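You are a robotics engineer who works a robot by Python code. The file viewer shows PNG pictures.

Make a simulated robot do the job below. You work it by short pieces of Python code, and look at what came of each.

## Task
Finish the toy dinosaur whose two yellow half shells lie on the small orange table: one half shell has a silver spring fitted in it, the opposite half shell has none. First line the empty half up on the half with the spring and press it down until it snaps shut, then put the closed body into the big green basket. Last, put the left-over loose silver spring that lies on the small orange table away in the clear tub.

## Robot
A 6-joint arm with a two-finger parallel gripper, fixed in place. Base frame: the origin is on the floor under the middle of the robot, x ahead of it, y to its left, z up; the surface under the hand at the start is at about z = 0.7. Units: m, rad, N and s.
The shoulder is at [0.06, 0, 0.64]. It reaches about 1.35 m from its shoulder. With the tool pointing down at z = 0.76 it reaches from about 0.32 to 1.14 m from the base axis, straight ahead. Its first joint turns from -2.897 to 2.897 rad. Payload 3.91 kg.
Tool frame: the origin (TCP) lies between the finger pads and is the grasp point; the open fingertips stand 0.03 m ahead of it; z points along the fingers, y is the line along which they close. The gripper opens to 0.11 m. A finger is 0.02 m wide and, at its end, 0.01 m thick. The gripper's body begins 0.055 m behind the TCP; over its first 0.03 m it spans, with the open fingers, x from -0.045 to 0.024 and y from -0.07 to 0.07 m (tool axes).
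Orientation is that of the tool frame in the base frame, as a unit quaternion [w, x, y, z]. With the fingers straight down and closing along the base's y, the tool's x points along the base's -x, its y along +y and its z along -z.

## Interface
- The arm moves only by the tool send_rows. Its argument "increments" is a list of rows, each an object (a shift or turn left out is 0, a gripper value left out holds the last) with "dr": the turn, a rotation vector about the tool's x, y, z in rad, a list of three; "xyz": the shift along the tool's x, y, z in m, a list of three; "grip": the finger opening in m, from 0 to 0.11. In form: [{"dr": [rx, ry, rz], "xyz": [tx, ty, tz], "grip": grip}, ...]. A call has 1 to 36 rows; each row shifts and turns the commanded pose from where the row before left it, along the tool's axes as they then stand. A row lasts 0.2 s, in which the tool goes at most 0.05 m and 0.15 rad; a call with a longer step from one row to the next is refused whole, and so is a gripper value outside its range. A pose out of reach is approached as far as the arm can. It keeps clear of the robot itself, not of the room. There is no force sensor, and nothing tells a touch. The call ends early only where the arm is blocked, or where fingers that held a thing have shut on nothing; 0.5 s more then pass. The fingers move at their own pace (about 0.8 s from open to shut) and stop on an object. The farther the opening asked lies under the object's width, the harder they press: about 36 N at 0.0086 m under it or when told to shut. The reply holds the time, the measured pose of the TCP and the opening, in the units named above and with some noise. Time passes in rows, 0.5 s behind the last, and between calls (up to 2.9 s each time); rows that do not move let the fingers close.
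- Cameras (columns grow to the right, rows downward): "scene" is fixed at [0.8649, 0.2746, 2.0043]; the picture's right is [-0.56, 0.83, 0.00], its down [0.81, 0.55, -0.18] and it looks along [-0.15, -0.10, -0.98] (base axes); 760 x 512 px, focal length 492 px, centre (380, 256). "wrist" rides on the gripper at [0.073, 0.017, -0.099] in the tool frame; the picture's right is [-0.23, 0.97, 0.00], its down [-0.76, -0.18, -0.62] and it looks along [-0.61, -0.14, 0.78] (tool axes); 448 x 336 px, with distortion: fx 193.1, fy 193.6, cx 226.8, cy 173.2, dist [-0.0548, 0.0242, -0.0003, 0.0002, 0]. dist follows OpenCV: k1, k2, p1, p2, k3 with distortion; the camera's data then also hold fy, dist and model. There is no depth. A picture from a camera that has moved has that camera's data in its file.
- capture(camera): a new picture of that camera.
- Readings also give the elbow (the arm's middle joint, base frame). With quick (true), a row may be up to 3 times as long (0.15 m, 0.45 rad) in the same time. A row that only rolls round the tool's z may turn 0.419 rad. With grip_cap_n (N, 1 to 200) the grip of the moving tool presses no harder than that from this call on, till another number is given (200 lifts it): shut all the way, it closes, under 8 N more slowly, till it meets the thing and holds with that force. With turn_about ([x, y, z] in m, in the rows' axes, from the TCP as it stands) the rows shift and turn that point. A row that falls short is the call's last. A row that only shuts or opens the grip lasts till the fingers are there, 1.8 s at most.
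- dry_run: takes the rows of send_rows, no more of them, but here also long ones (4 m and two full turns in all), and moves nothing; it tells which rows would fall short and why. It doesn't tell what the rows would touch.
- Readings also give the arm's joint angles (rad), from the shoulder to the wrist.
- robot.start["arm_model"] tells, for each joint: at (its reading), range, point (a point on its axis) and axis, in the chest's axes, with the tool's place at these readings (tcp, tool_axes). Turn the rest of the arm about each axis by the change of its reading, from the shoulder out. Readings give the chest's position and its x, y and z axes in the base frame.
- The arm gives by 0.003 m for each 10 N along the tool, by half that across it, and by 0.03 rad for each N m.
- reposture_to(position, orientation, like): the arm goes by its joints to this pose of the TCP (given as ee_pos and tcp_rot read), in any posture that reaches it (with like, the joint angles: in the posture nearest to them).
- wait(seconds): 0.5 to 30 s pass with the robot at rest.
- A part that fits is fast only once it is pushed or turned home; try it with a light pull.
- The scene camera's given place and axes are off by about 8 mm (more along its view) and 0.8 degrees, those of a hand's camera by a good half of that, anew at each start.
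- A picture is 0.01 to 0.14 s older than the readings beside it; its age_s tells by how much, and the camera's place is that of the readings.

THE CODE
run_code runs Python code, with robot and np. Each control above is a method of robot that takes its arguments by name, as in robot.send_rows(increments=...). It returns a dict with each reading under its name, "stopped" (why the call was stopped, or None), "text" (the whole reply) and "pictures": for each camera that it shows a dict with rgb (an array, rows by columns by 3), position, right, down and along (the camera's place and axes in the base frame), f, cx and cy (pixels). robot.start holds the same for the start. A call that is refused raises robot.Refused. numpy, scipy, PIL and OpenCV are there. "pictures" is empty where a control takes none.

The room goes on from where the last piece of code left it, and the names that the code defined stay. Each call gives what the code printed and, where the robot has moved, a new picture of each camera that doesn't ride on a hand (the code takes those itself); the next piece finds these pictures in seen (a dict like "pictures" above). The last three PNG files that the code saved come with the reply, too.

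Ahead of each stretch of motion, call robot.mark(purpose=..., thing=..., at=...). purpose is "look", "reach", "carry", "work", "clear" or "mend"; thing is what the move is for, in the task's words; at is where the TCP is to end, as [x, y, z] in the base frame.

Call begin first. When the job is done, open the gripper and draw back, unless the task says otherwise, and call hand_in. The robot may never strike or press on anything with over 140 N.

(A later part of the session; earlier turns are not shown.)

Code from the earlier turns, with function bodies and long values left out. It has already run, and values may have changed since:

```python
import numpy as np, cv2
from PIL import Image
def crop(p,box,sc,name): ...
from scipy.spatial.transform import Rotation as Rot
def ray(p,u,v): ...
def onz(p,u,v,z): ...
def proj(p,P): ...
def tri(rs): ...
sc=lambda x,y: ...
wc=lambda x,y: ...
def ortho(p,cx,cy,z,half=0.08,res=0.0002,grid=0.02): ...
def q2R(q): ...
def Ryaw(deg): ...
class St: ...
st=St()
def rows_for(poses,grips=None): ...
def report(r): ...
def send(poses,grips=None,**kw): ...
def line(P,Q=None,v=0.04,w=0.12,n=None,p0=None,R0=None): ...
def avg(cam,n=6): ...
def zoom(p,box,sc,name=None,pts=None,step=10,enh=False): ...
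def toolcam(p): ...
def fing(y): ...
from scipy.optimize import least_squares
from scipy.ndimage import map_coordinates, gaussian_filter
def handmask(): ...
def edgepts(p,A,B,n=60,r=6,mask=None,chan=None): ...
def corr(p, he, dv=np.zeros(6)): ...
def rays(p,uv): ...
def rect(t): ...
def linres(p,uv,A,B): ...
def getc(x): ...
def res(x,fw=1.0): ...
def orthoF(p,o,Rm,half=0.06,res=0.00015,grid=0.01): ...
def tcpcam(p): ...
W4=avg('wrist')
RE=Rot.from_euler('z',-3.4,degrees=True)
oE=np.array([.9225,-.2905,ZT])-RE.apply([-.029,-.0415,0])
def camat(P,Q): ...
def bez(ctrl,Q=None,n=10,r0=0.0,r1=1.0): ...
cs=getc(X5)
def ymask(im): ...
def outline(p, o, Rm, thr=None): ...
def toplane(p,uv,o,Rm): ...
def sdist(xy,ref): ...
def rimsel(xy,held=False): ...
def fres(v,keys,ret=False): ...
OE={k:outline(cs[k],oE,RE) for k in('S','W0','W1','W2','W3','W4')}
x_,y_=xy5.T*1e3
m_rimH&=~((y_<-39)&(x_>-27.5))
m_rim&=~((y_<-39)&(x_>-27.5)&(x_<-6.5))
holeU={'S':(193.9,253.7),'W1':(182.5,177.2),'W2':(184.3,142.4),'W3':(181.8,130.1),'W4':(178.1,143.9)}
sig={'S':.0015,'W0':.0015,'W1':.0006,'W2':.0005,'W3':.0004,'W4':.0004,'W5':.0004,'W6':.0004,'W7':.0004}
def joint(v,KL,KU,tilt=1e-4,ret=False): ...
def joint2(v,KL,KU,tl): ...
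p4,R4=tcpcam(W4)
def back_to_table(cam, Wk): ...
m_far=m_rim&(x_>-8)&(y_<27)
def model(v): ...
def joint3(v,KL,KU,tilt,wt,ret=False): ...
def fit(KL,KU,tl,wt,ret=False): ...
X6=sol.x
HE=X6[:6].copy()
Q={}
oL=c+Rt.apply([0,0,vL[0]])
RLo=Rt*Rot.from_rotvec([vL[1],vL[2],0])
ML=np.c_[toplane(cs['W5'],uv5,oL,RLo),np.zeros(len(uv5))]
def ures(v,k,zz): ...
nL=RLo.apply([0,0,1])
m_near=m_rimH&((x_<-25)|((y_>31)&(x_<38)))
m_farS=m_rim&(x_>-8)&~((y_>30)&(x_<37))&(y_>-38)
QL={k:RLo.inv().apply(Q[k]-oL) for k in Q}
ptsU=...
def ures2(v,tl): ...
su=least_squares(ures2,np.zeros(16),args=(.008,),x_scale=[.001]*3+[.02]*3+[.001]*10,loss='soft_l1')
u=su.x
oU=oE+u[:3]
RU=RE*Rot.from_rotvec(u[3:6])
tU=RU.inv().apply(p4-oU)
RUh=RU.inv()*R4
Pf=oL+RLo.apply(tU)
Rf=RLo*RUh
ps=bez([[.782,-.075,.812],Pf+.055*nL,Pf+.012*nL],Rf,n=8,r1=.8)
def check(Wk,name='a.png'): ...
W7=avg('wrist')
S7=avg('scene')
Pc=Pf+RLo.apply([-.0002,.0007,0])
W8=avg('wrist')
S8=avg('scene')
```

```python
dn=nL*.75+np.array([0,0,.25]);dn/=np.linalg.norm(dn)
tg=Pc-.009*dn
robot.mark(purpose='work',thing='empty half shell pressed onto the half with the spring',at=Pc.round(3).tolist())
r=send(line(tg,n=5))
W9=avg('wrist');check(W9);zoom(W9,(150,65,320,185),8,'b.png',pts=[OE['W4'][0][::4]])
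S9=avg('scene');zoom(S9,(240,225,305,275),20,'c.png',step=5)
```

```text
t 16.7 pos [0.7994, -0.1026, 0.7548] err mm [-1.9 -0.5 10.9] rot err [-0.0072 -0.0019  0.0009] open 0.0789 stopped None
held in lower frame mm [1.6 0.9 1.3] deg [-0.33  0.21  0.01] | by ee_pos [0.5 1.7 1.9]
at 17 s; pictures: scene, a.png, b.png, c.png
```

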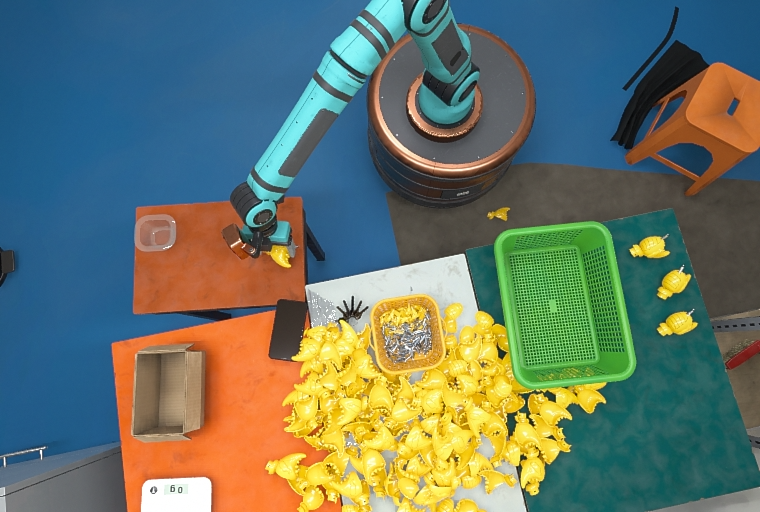

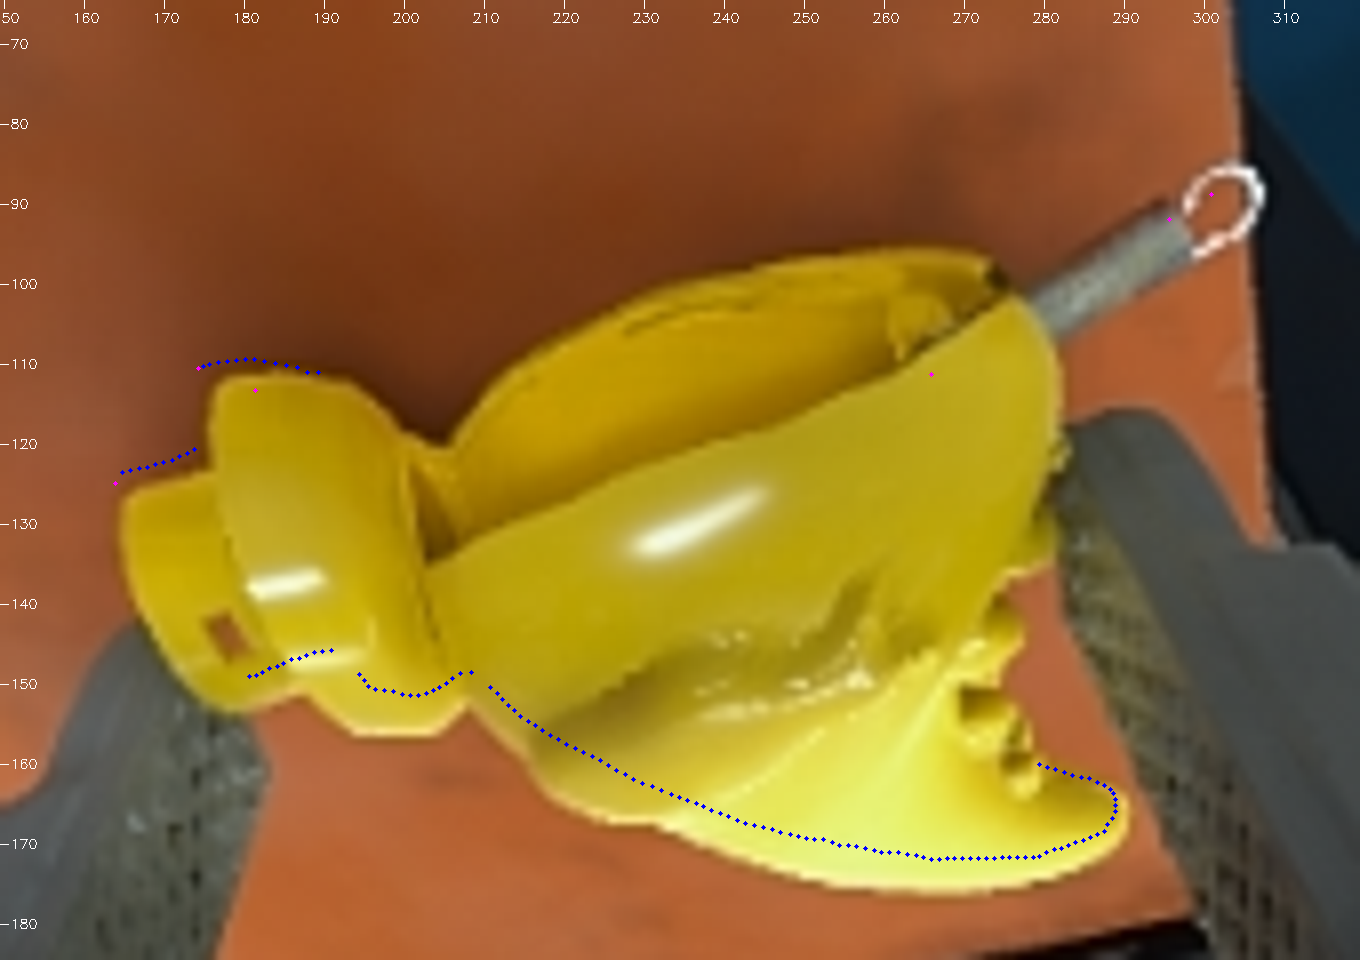

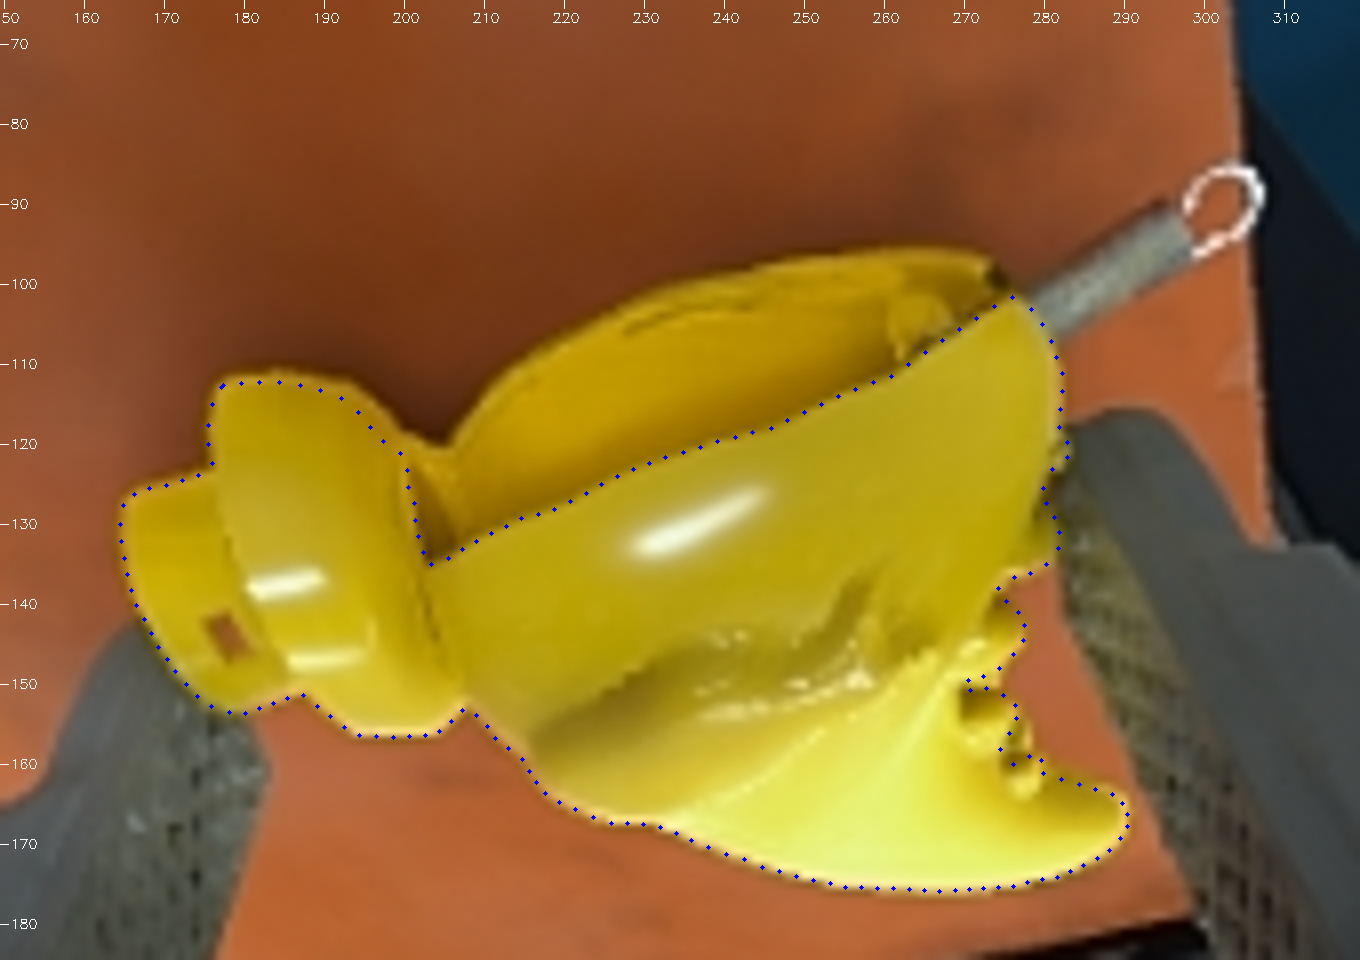

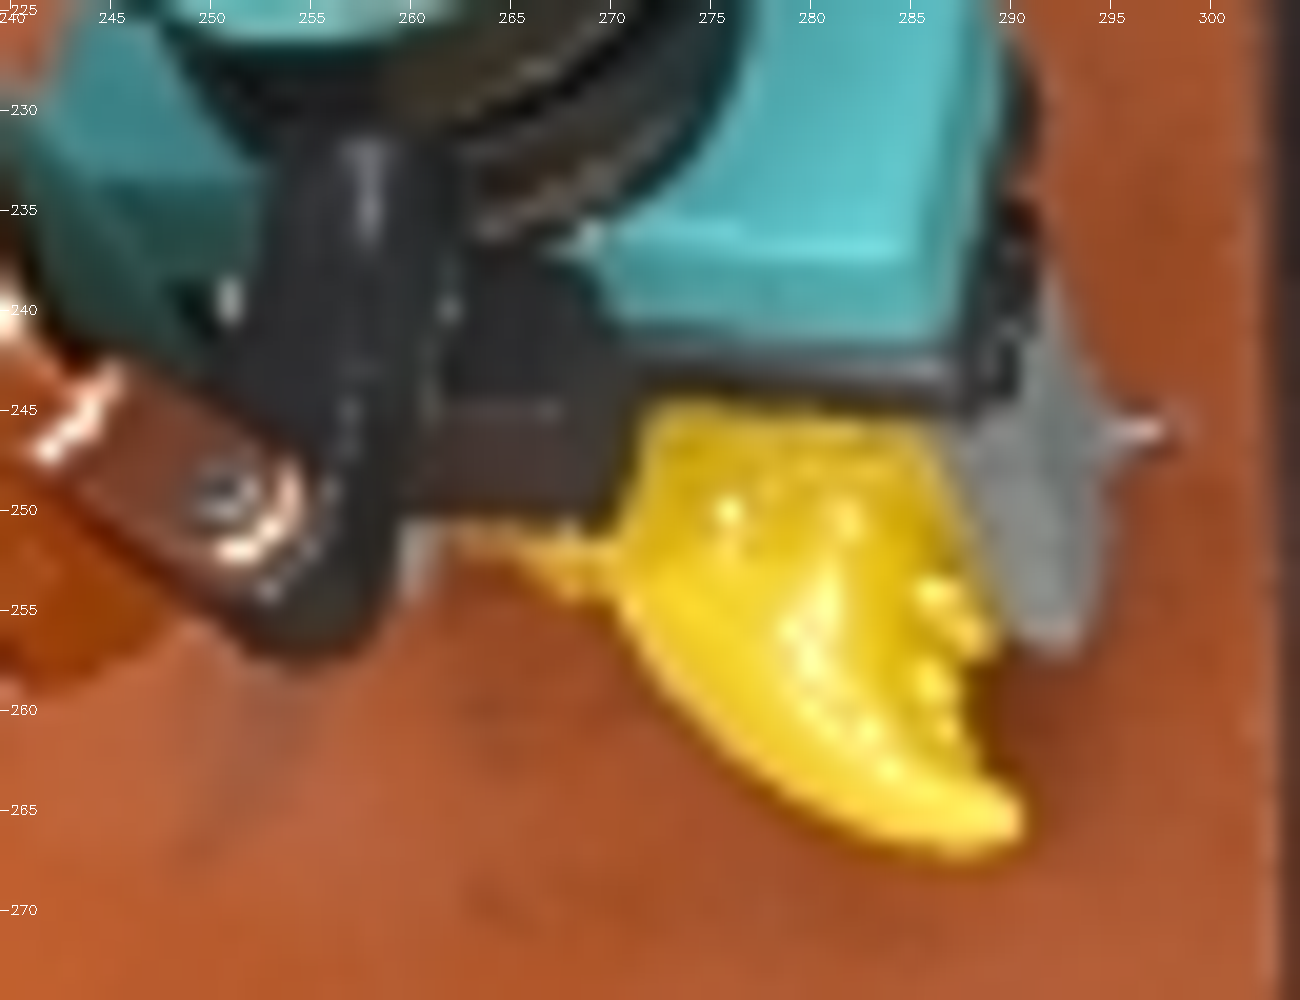

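```python
tg=Pc+.016*dn
robot.mark(purpose='work',thing='closed body (light pull to try the snap)',at=tg.round(3).tolist())
r=send(line(tg,n=4))
W10=avg('wrist');check(W10);zoom(W10,(150,65,320,185),8,'b.png')
S10=avg('scene');zoom(S10,(470,200,680,410),5,'c.png',step=20)
```

```text
t 17.8 pos [0.7954, -0.1042, 0.7677] err mm [-1.8  1.6 -0.6] rot err [-0.0033  0.0012 -0.0023] open 0.0787 stopped None
held in lower frame mm [ 2.3  2.6 16. ] deg [-0.27  0.08 -0.04] | by ee_pos [ 0.2  3.2 15.5]
at 18 s; pictures: scene, a.png, b.png, c.png
```

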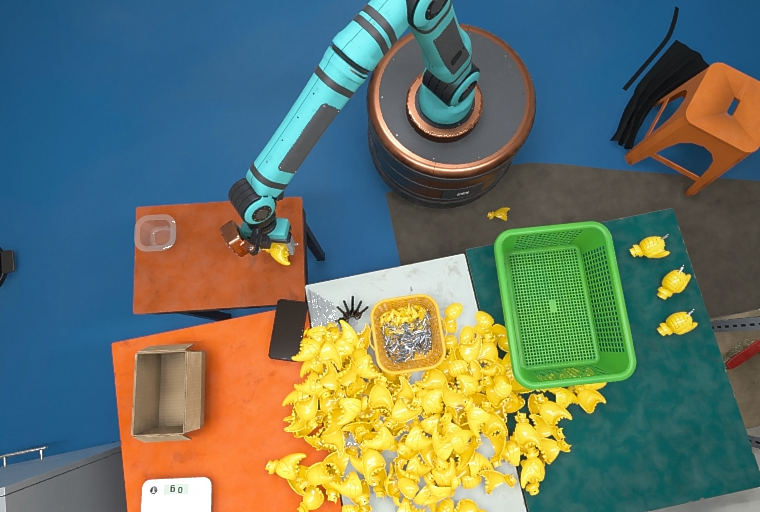

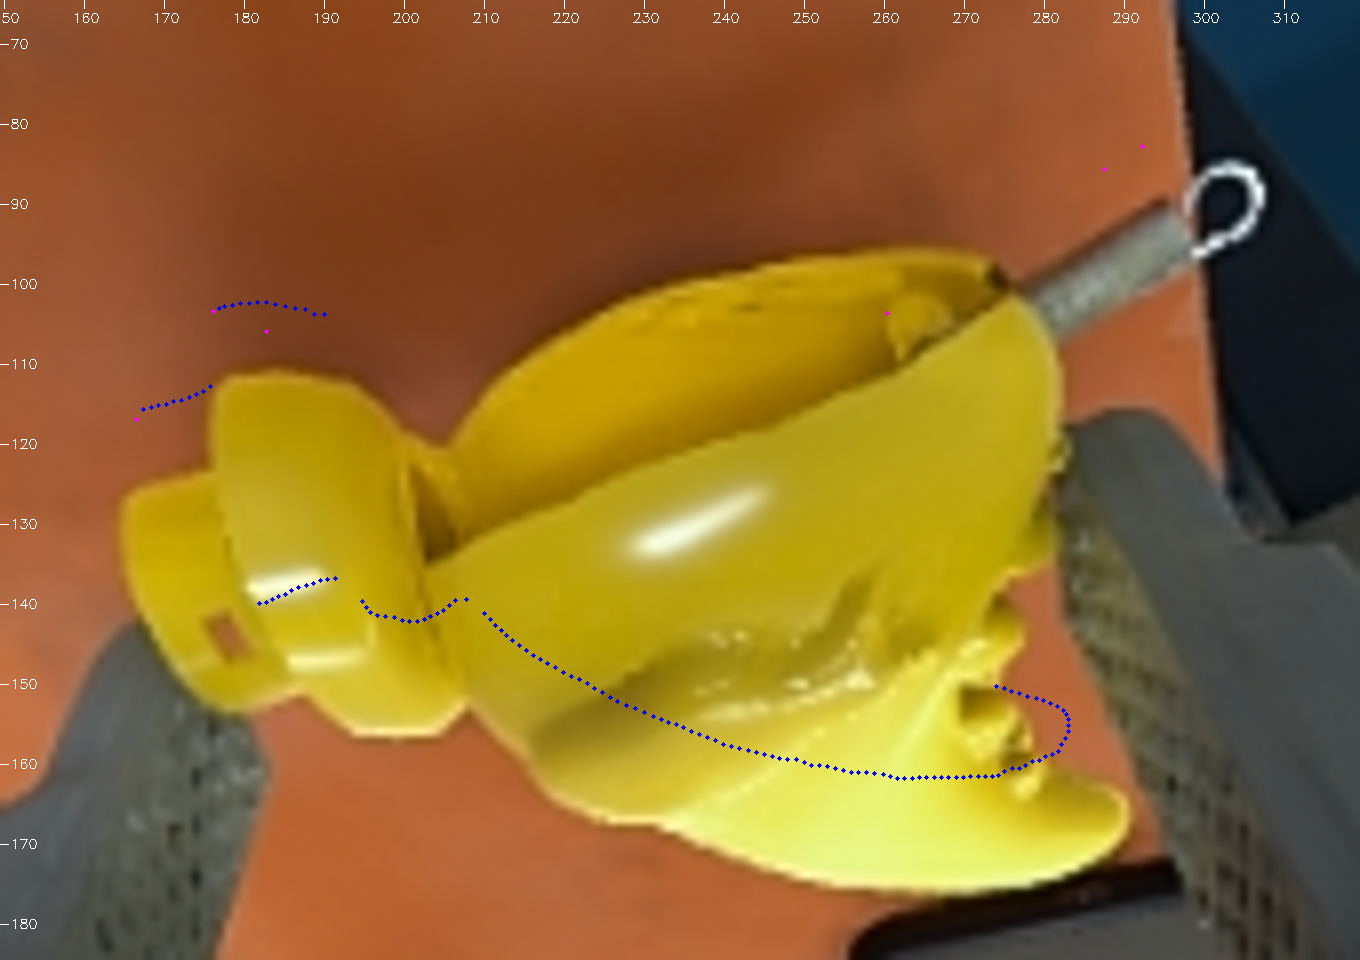

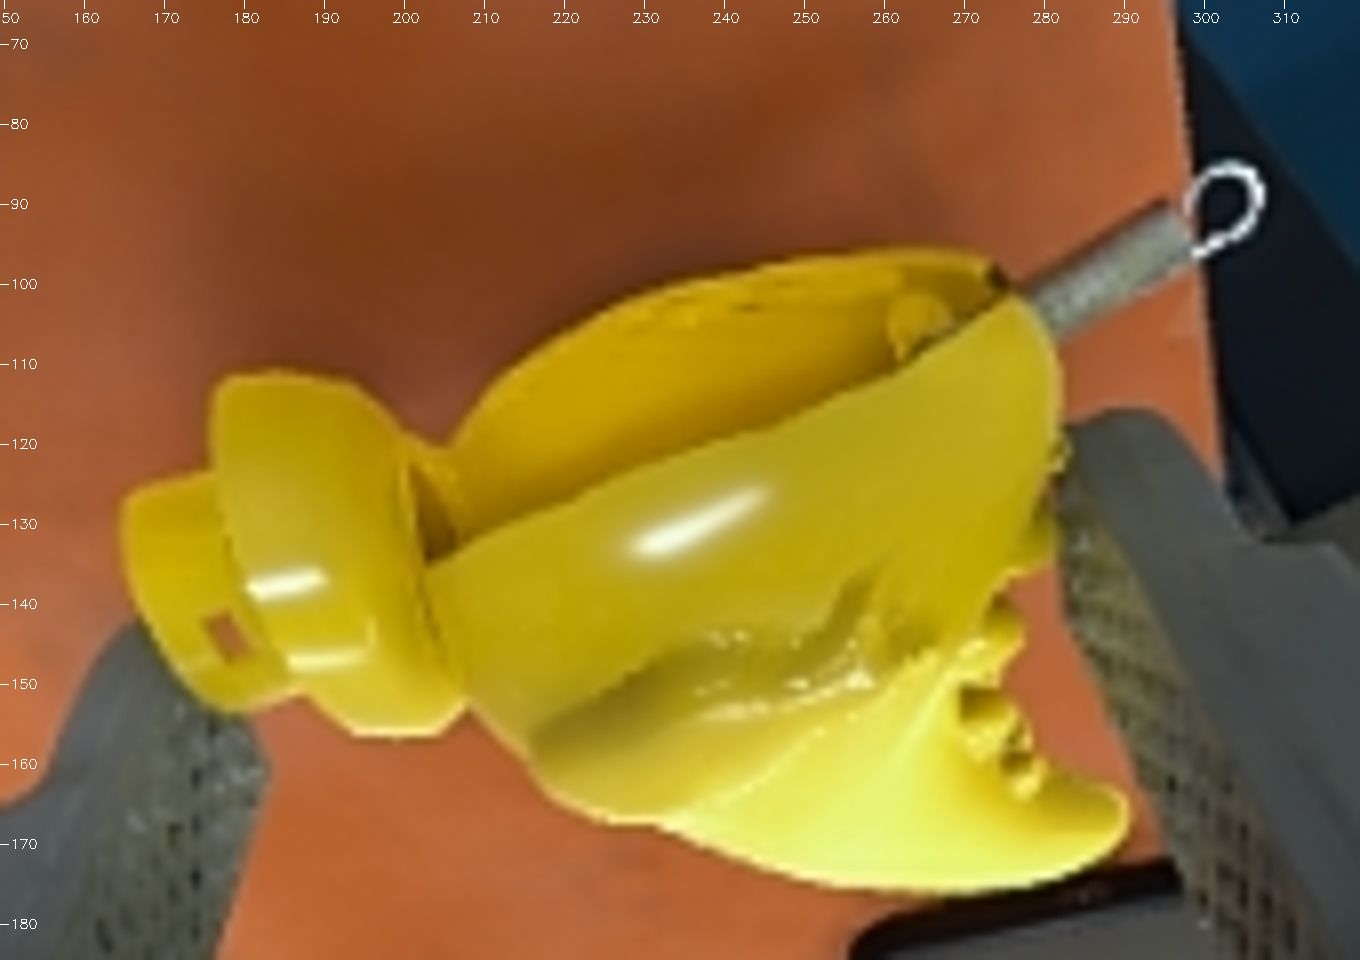

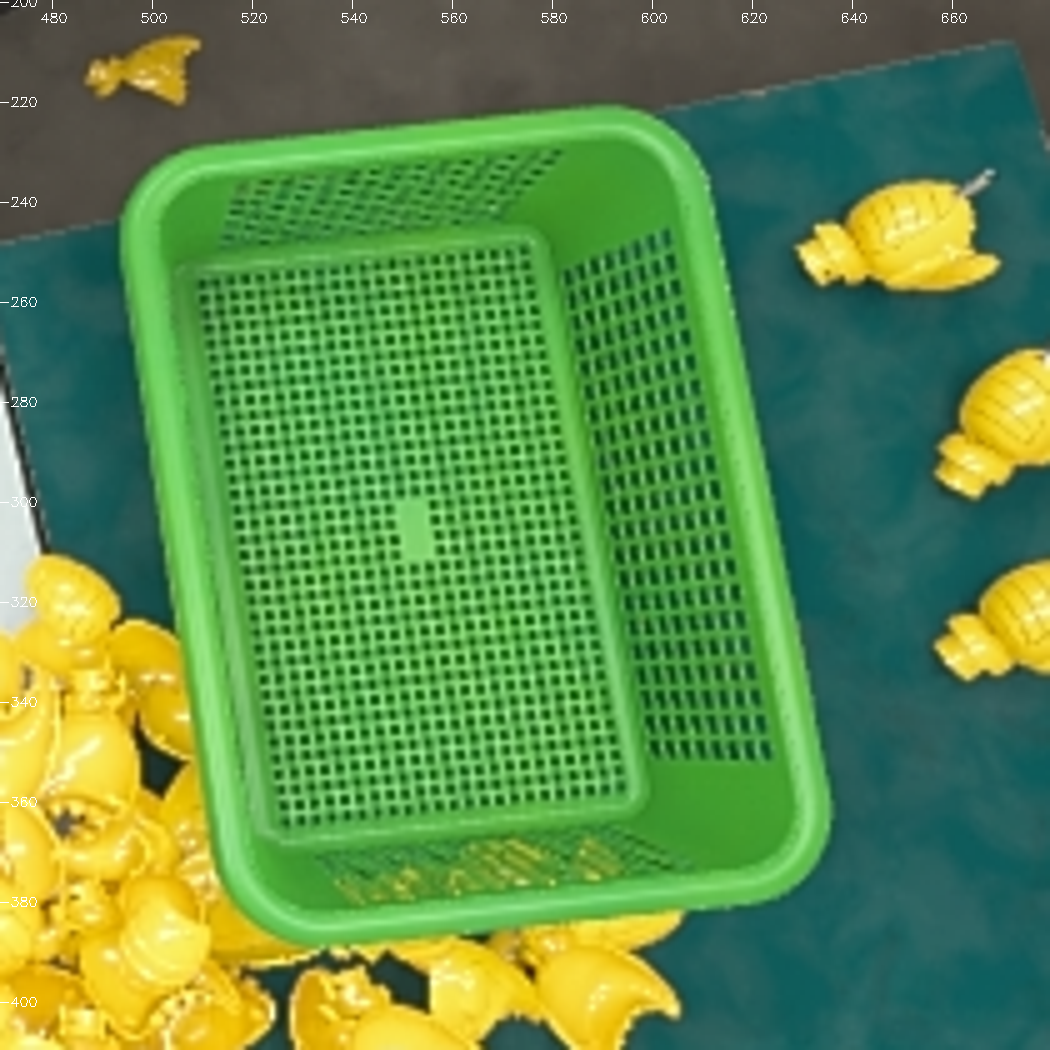

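```python
print('mated prediction',{k:proj(cs['W4'],oU+RU.apply(QL[k]))[0].round(1) for k in('loop','coilO')})
SC=corr(S10,X6[6:12])
fl=[(506,253),(579,245),(599,361),(522,369)];rim=[(495,233),(604,221),(637,376),(517,389)]
for z in(.66,.70,.74):
    Fz=np.array([onz(SC,*u,z) for u in fl]);best=min(np.arange(z,1,.002),key=lambda h:np.linalg.norm(np.mean([onz(SC,*u,h) for u in rim],0)[:2]-Fz.mean(0)[:2]))
    print(z,Fz.mean(0).round(3),best,np.array([onz(SC,*u,best) for u in rim]).round(3)[:,:2].tolist())
# white table corner and yellow basket height
print(tri([ray(SC,305,285),ray(cs['W0'],297.5,100),ray(cs['W1'],371.5,62),ray(cs['W5'],298.5,93)]))
print(tri([ray(SC,384,372),ray(cs['W0'],432,109)]),tri([ray(SC,371,348),ray(cs['W0'],411,97)]))
print(st.R.as_matrix())
```

```text
mated prediction {'loop': array([303. ,  91.2]), 'coilO': array([297.8,  94.3])}
0.66 [0.51  0.597 0.66 ] 0.7480000000000001 [[0.45, 0.358], [0.263, 0.579], [0.567, 0.839], [0.759, 0.608]]
0.7 [0.521 0.587 0.7  ] 0.786 [[0.462, 0.355], [0.282, 0.57], [0.576, 0.822], [0.762, 0.598]]
0.74 [0.531 0.578 0.74 ] 0.8240000000000001 [[0.475, 0.353], [0.3, 0.561], [0.585, 0.805], [0.765, 0.588]]
(array([0.83728647, 0.01167512, 0.69865765]), [0.0003839782599379267, 0.000338783439805741, 0.0012210347207525923, 0.0012724209201684837])
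(array([0.9095329 , 0.3105369 , 0.74063751]), [0.0026555594524008638, 0.0026555594524008226]) (array([0.87405116, 0.25300265, 0.73774275]), [0.002509468442610434, 0.0025094684426102605])
[[-0.8547917  -0.47015826  0.21973246]
 [-0.43708287  0.88047704  0.18362665]
 [-0.27980298  0.06092124 -0.95812259]]
at 18 s; pictures: none, as the robot has not moved
```

```python
Rb=Rot.from_euler('z',14,degrees=True)*st.R
ps=bez([[.79,-.10,.95],[.66,.22,.95],[.53,.58,.98],[.525,.59,.85]],Rb,n=25,r0=.1,r1=.9)
print(np.array([p for p,_ in ps]).round(3)[::2], max(np.linalg.norm(x['xyz']) for x in rows_for(ps)))
d=robot.dry_run(increments=rows_for(ps))['text'];print(d)
assert 'every row' in d
robot.mark(purpose='carry',thing='closed body',at=[.525,.59,.758])
r=send(ps)
W11=avg('wrist');zoom(W11,(0,0,448,336),3,'a.png',step=20)
C11=corr(W11,HE)
Image.fromarray(np.hstack([ortho(k,.52,.587,.703,half=.2,res=.0005,grid=.05) for k in (SC,C11)])).save('b.png')
```

```text
[[ 0.796 -0.105  0.781]
 [ 0.79  -0.092  0.82 ]
 [ 0.774 -0.055  0.862]
 [ 0.75   0.004  0.895]
 [ 0.721  0.078  0.918]
 [ 0.688  0.16   0.933]
 [ 0.655  0.245  0.941]
 [ 0.623  0.33   0.943]
 [ 0.592  0.411  0.939]
 [ 0.565  0.483  0.928]
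 [ 0.543  0.542  0.909]
 [ 0.529  0.58   0.879]
 [ 0.525  0.59   0.85 ]] 0.04603188863602446
every row is in reach
t 24.3 pos [0.5248, 0.5918, 0.8507] err mm [-0.2  1.8  0.7] rot err [ 0.0002 -0.0057 -0.0014] open 0.0787 stopped None
at 24 s; pictures: scene, a.png, b.png
```

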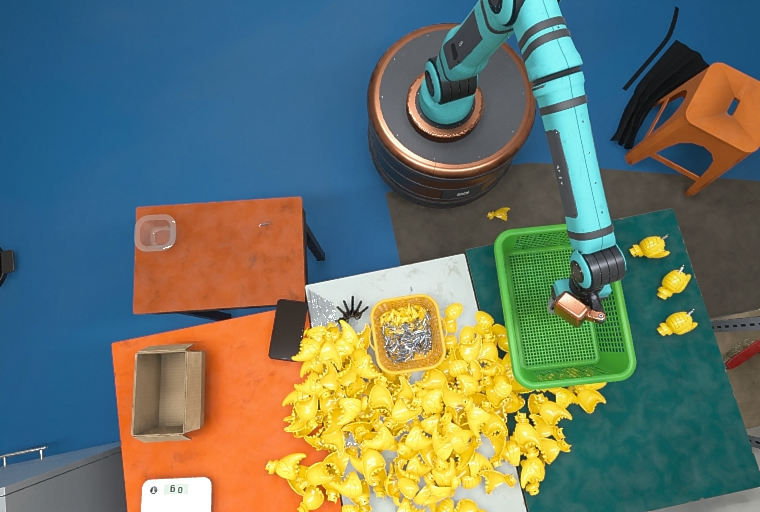

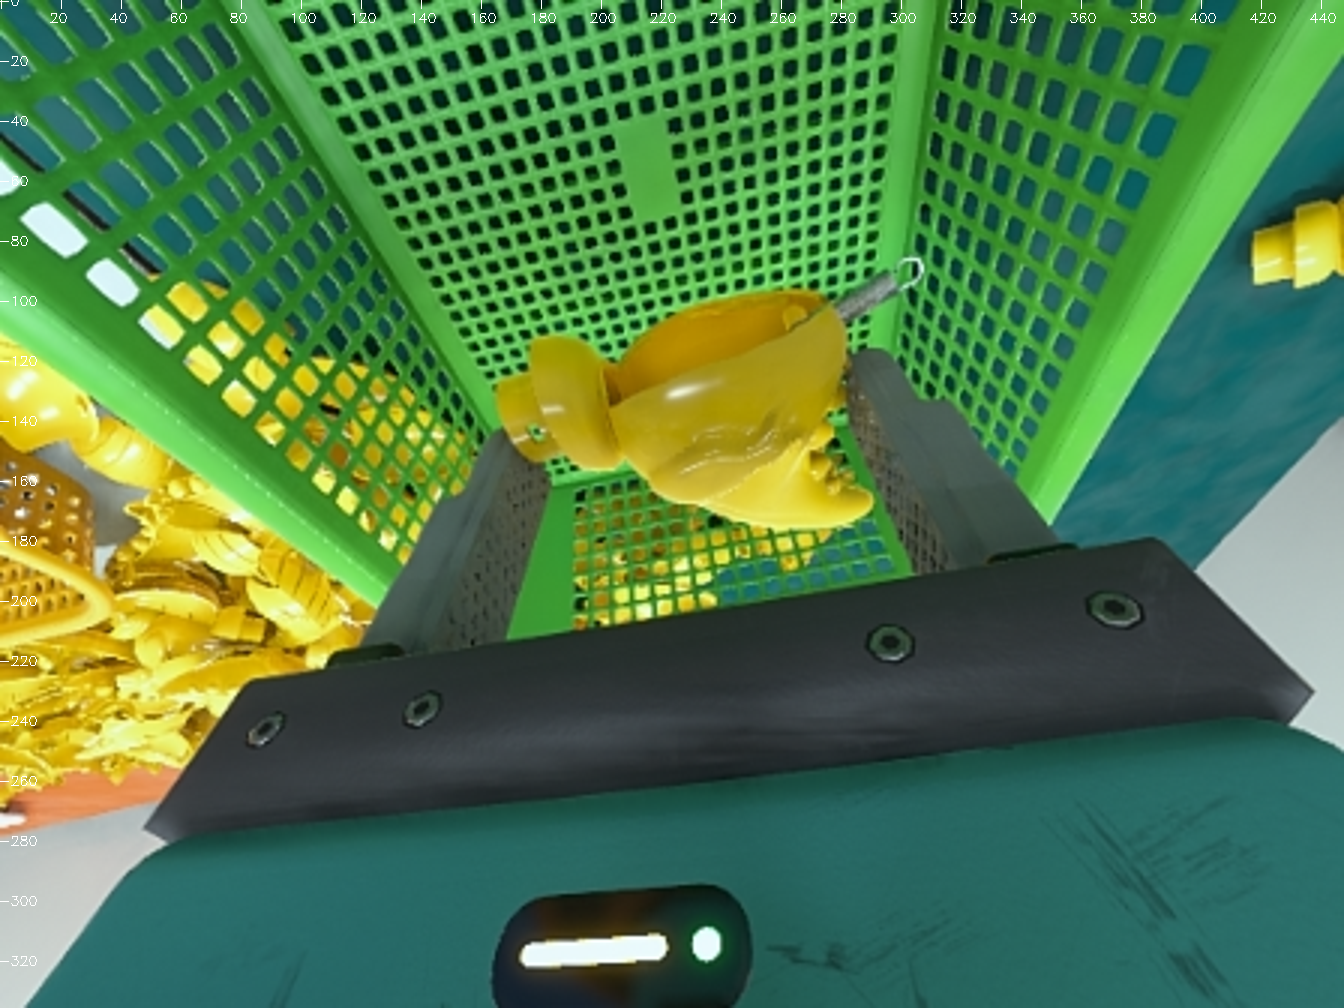

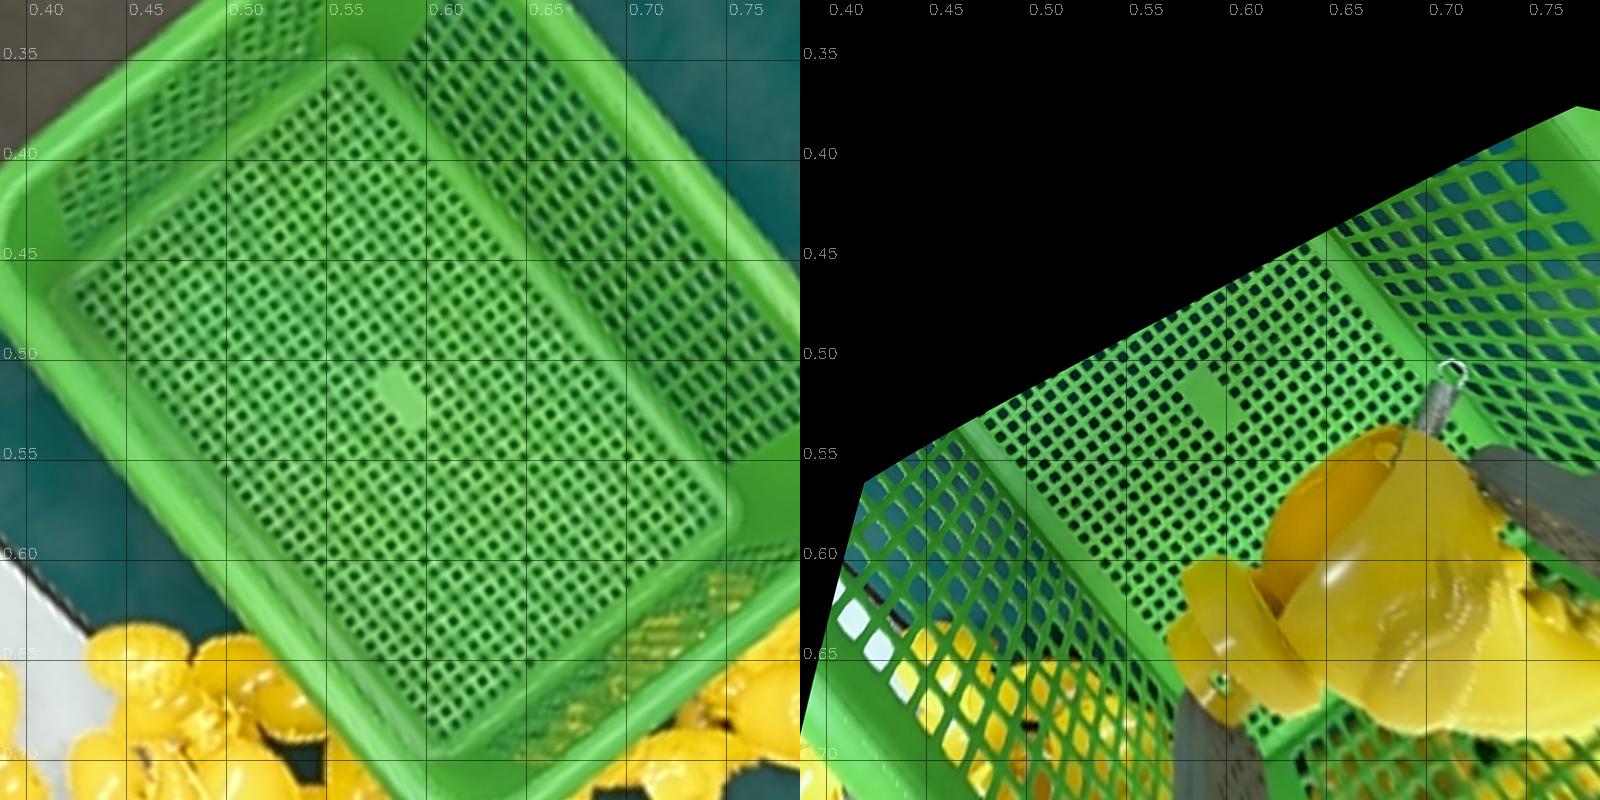

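```python
for z in np.arange(.696,.713,.002):
    a=ortho(SC,.52,.587,z,half=.15,res=.0005,grid=0)[...,1].astype('float32');b=ortho(C11,.52,.587,z,half=.15,res=.0005,grid=0)[...,1].astype('float32')
    b=gaussian_filter(b,2)-gaussian_filter(b,20);a=a-gaussian_filter(a,20)
    m=cv2.matchTemplate(a[235:415,175:425],b[250:400,190:410],cv2.TM_CCOEFF_NORMED);print(round(z,3),m.max().round(3),np.array(np.unravel_index(m.argmax(),m.shape))-15)
```

```text
0.696 0.672 [-12  -8]
0.698 0.758 [-9 -8]
0.7 0.822 [-7 -8]
0.702 0.881 [-4 -8]
0.704 0.905 [-2 -8]
0.706 0.919 [ 1 -8]
0.708 0.894 [ 4 -8]
0.71 0.853 [ 6 -8]
0.712 0.784 [ 9 -8]
at 24 s; pictures: none, as the robot has not moved
```

```python
r=send(line([.525,.59,.7595],n=6))
robot.mark(purpose='clear',thing='closed body',at=[.525,.59,.7595])
r=send([(st.p,st.R)],grips=[.108])
W12=avg('wrist');zoom(W12,(0,0,448,336),3,'a.png',step=20)
Image.fromarray(np.hstack([ortho(cs[k],.76,-.178,.7015,half=.03,res=.0001,grid=.01) for k in ('W0','W1')])).save('b.png')
Image.fromarray(np.vstack([np.hstack([ortho(cs[k],.95,-.40,z,half=.08,res=.0003,grid=.02) for k in ('S','W2','W4')]) for z in(.70,.75)])).save('c.png')
```

```text
t 25.8 pos [0.5241, 0.5909, 0.7594] err mm [-0.9  0.9 -0.1] rot err [ 0.0002 -0.0057 -0.0014] open 0.0787 stopped None
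t 26.4 pos [0.5237, 0.5914, 0.7582] err mm [-1.3  1.4 -1.3] rot err [ 0.0002 -0.0057 -0.0014] open 0.1078 stopped None
at 26 s; pictures: scene, a.png, b.png, c.png
```

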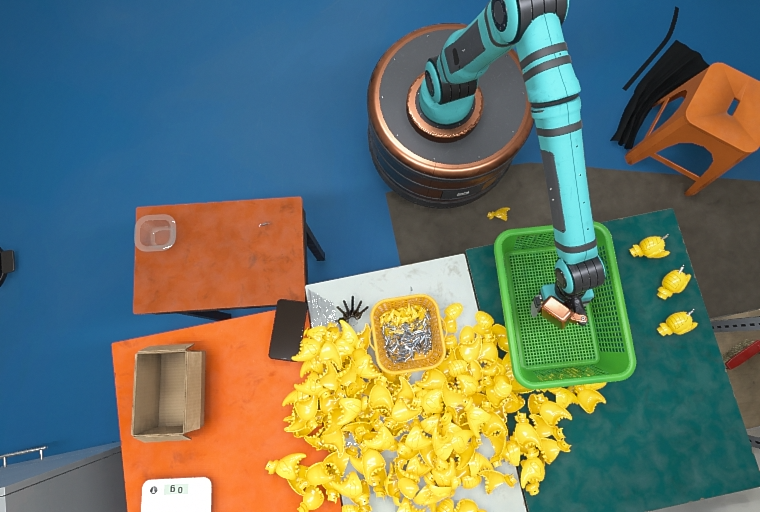

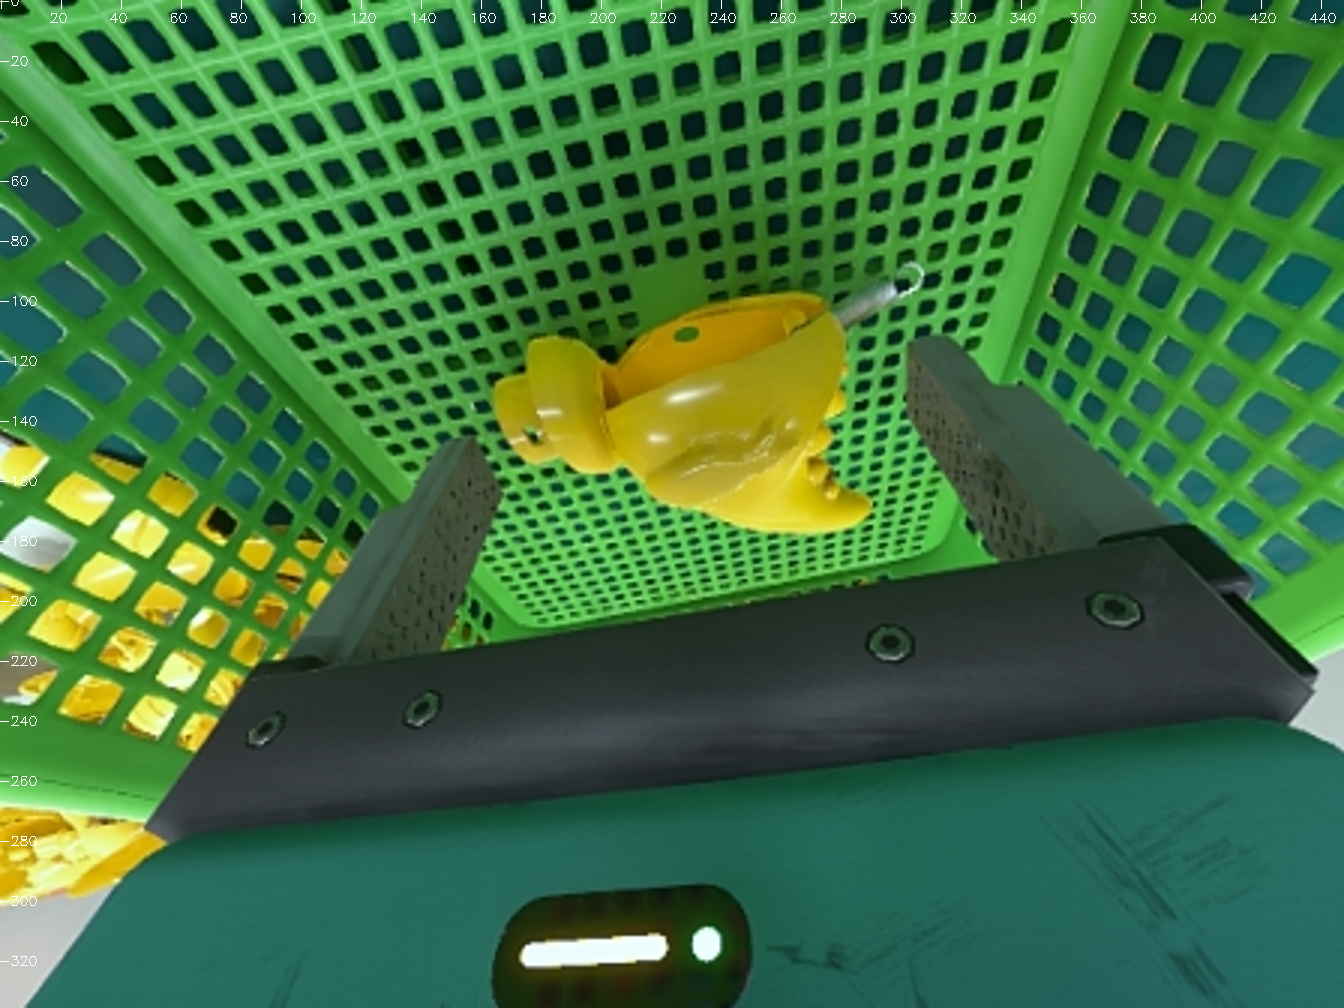

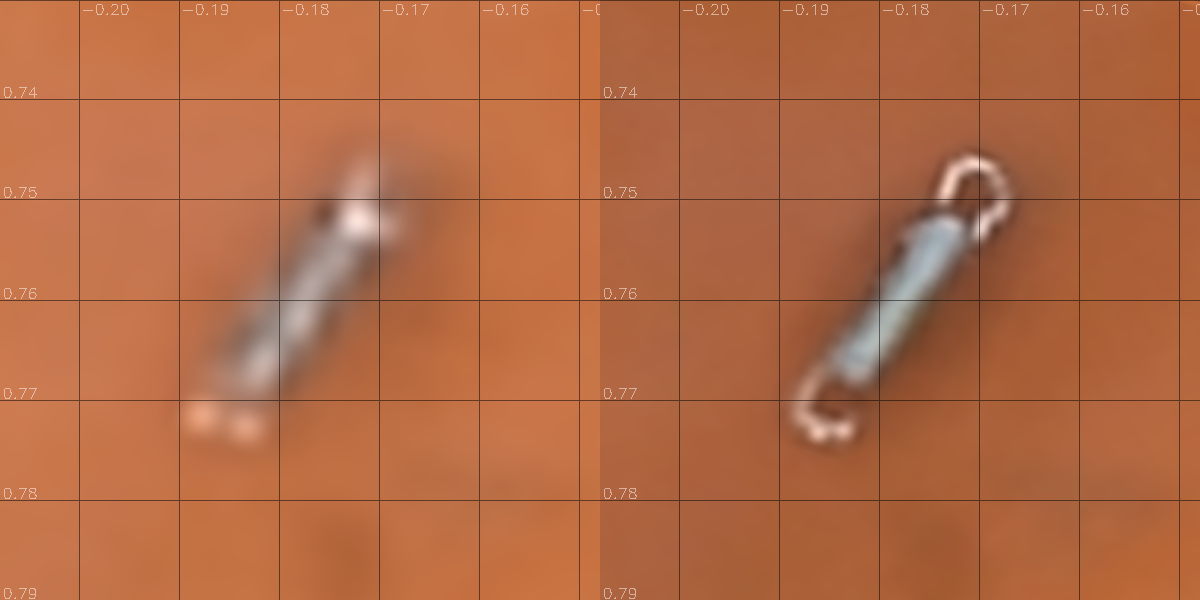

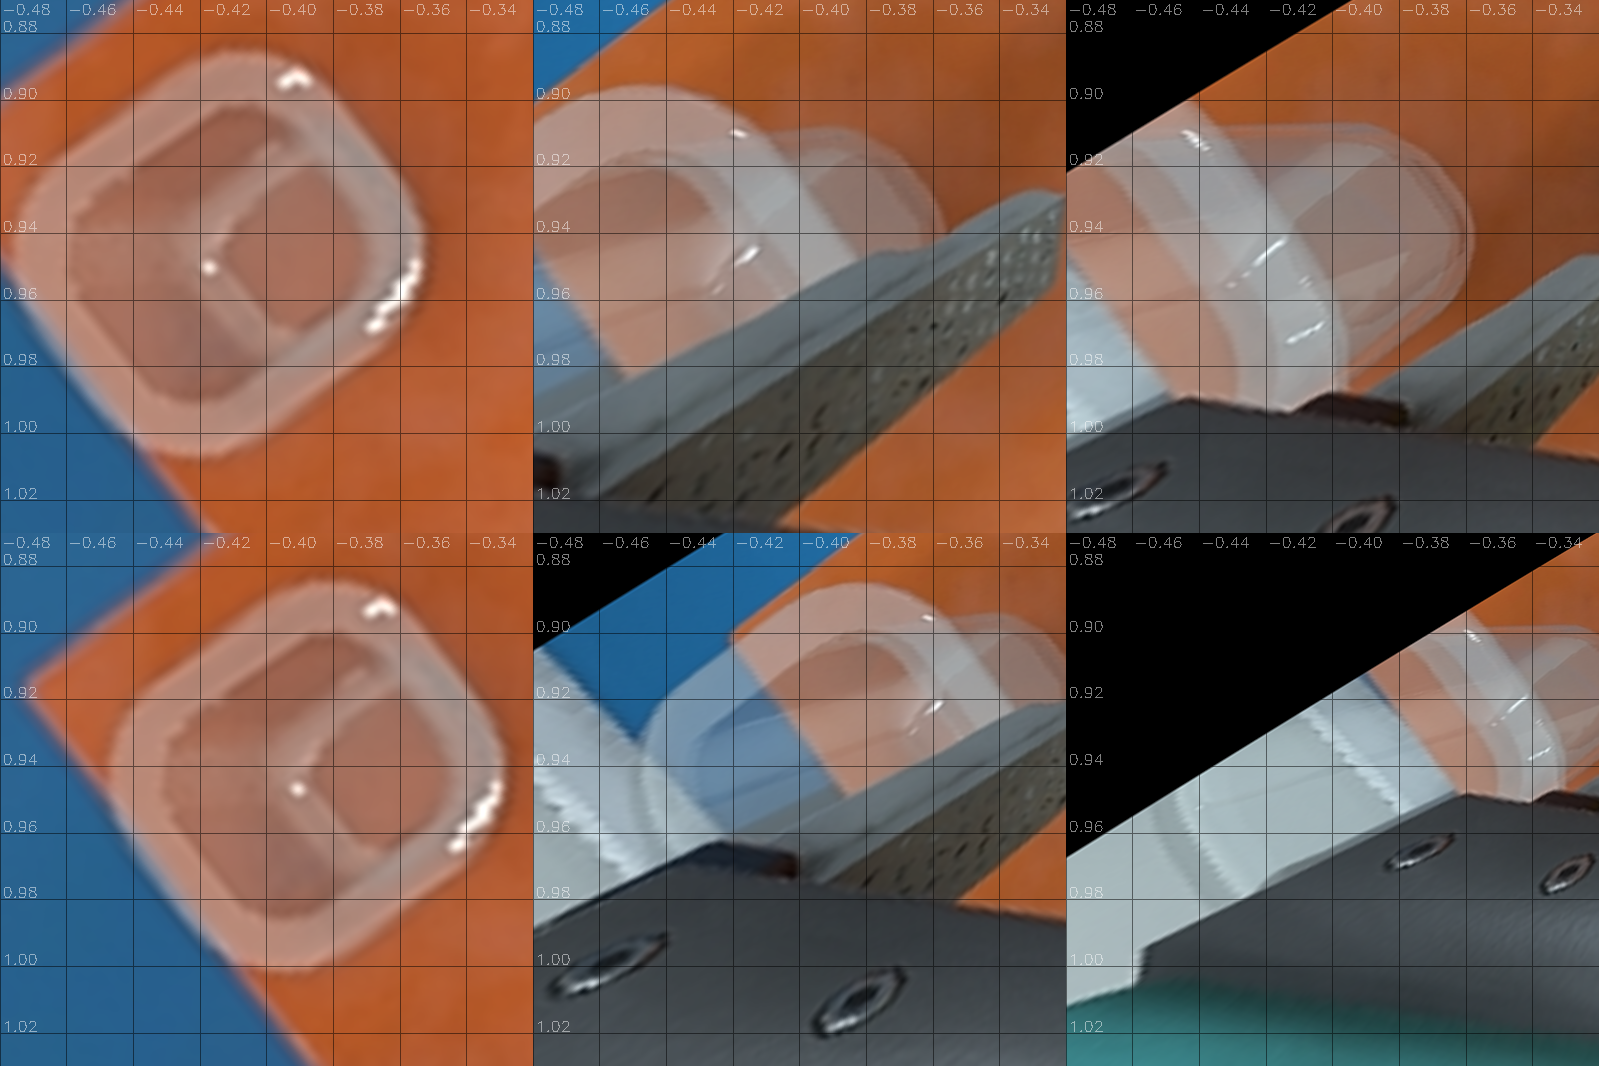

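```python
robot.mark(purpose='clear',thing='closed body',at=[.522,.575,.87])
r=send(line([.522,.575,.87],n=4))
Rs=Ryaw(-33.4)
ps=bez([[.60,.42,.93],[.72,.05,.93],[.757,-.175,.88],[.7595,-.1777,.757]],Rs,n=24,r0=0,r1=.85)
g=[float(np.interp(i,[0,8,16],[.108,.108,.03])) for i in range(len(ps))]
print(np.array([p for p,_ in ps]).round(3)[::2], max(np.linalg.norm(x['xyz']) for x in rows_for(ps)))
d=robot.dry_run(increments=rows_for(ps))['text'];print(d);assert 'every row' in d
robot.mark(purpose='reach',thing='loose silver spring',at=[.76,-.1777,.73])
r=send(ps,g)
W13=avg('wrist');C13=corr(W13,HE);zoom(W13,(150,70,310,190),8,'a.png');print(tcpcam(W13)[0])
Image.fromarray(np.hstack([ortho(k,.76,-.178,.7015,half=.03,res=.0001,grid=.01) for k in (cs['W1'],C13)])).save('b.png')
```

```text
t 27.8 pos [0.5209, 0.575, 0.8704] err mm [-1.1  0.   0.4] rot err [-0.0005 -0.0039 -0.0012] open 0.1078 stopped None
[[ 0.528  0.563  0.874]
 [ 0.545  0.525  0.885]
 [ 0.569  0.468  0.897]
 [ 0.596  0.396  0.905]
 [ 0.625  0.313  0.91 ]
 [ 0.654  0.224  0.911]
 [ 0.681  0.133  0.906]
 [ 0.706  0.043  0.894]
 [ 0.728 -0.04   0.876]
 [ 0.744 -0.11   0.848]
 [ 0.755 -0.158  0.81 ]
 [ 0.759 -0.176  0.771]] 0.047923511516339584
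every row is in reach
t 33.9 pos [0.7596, -0.1755, 0.7562] err mm [ 0.1  2.2 -0.8] rot err [ 0.0019 -0.0006 -0.0011] open 0.0298 stopped None
[ 0.76066252 -0.1761059   0.75700351]
at 34 s; pictures: scene, a.png, b.png
```

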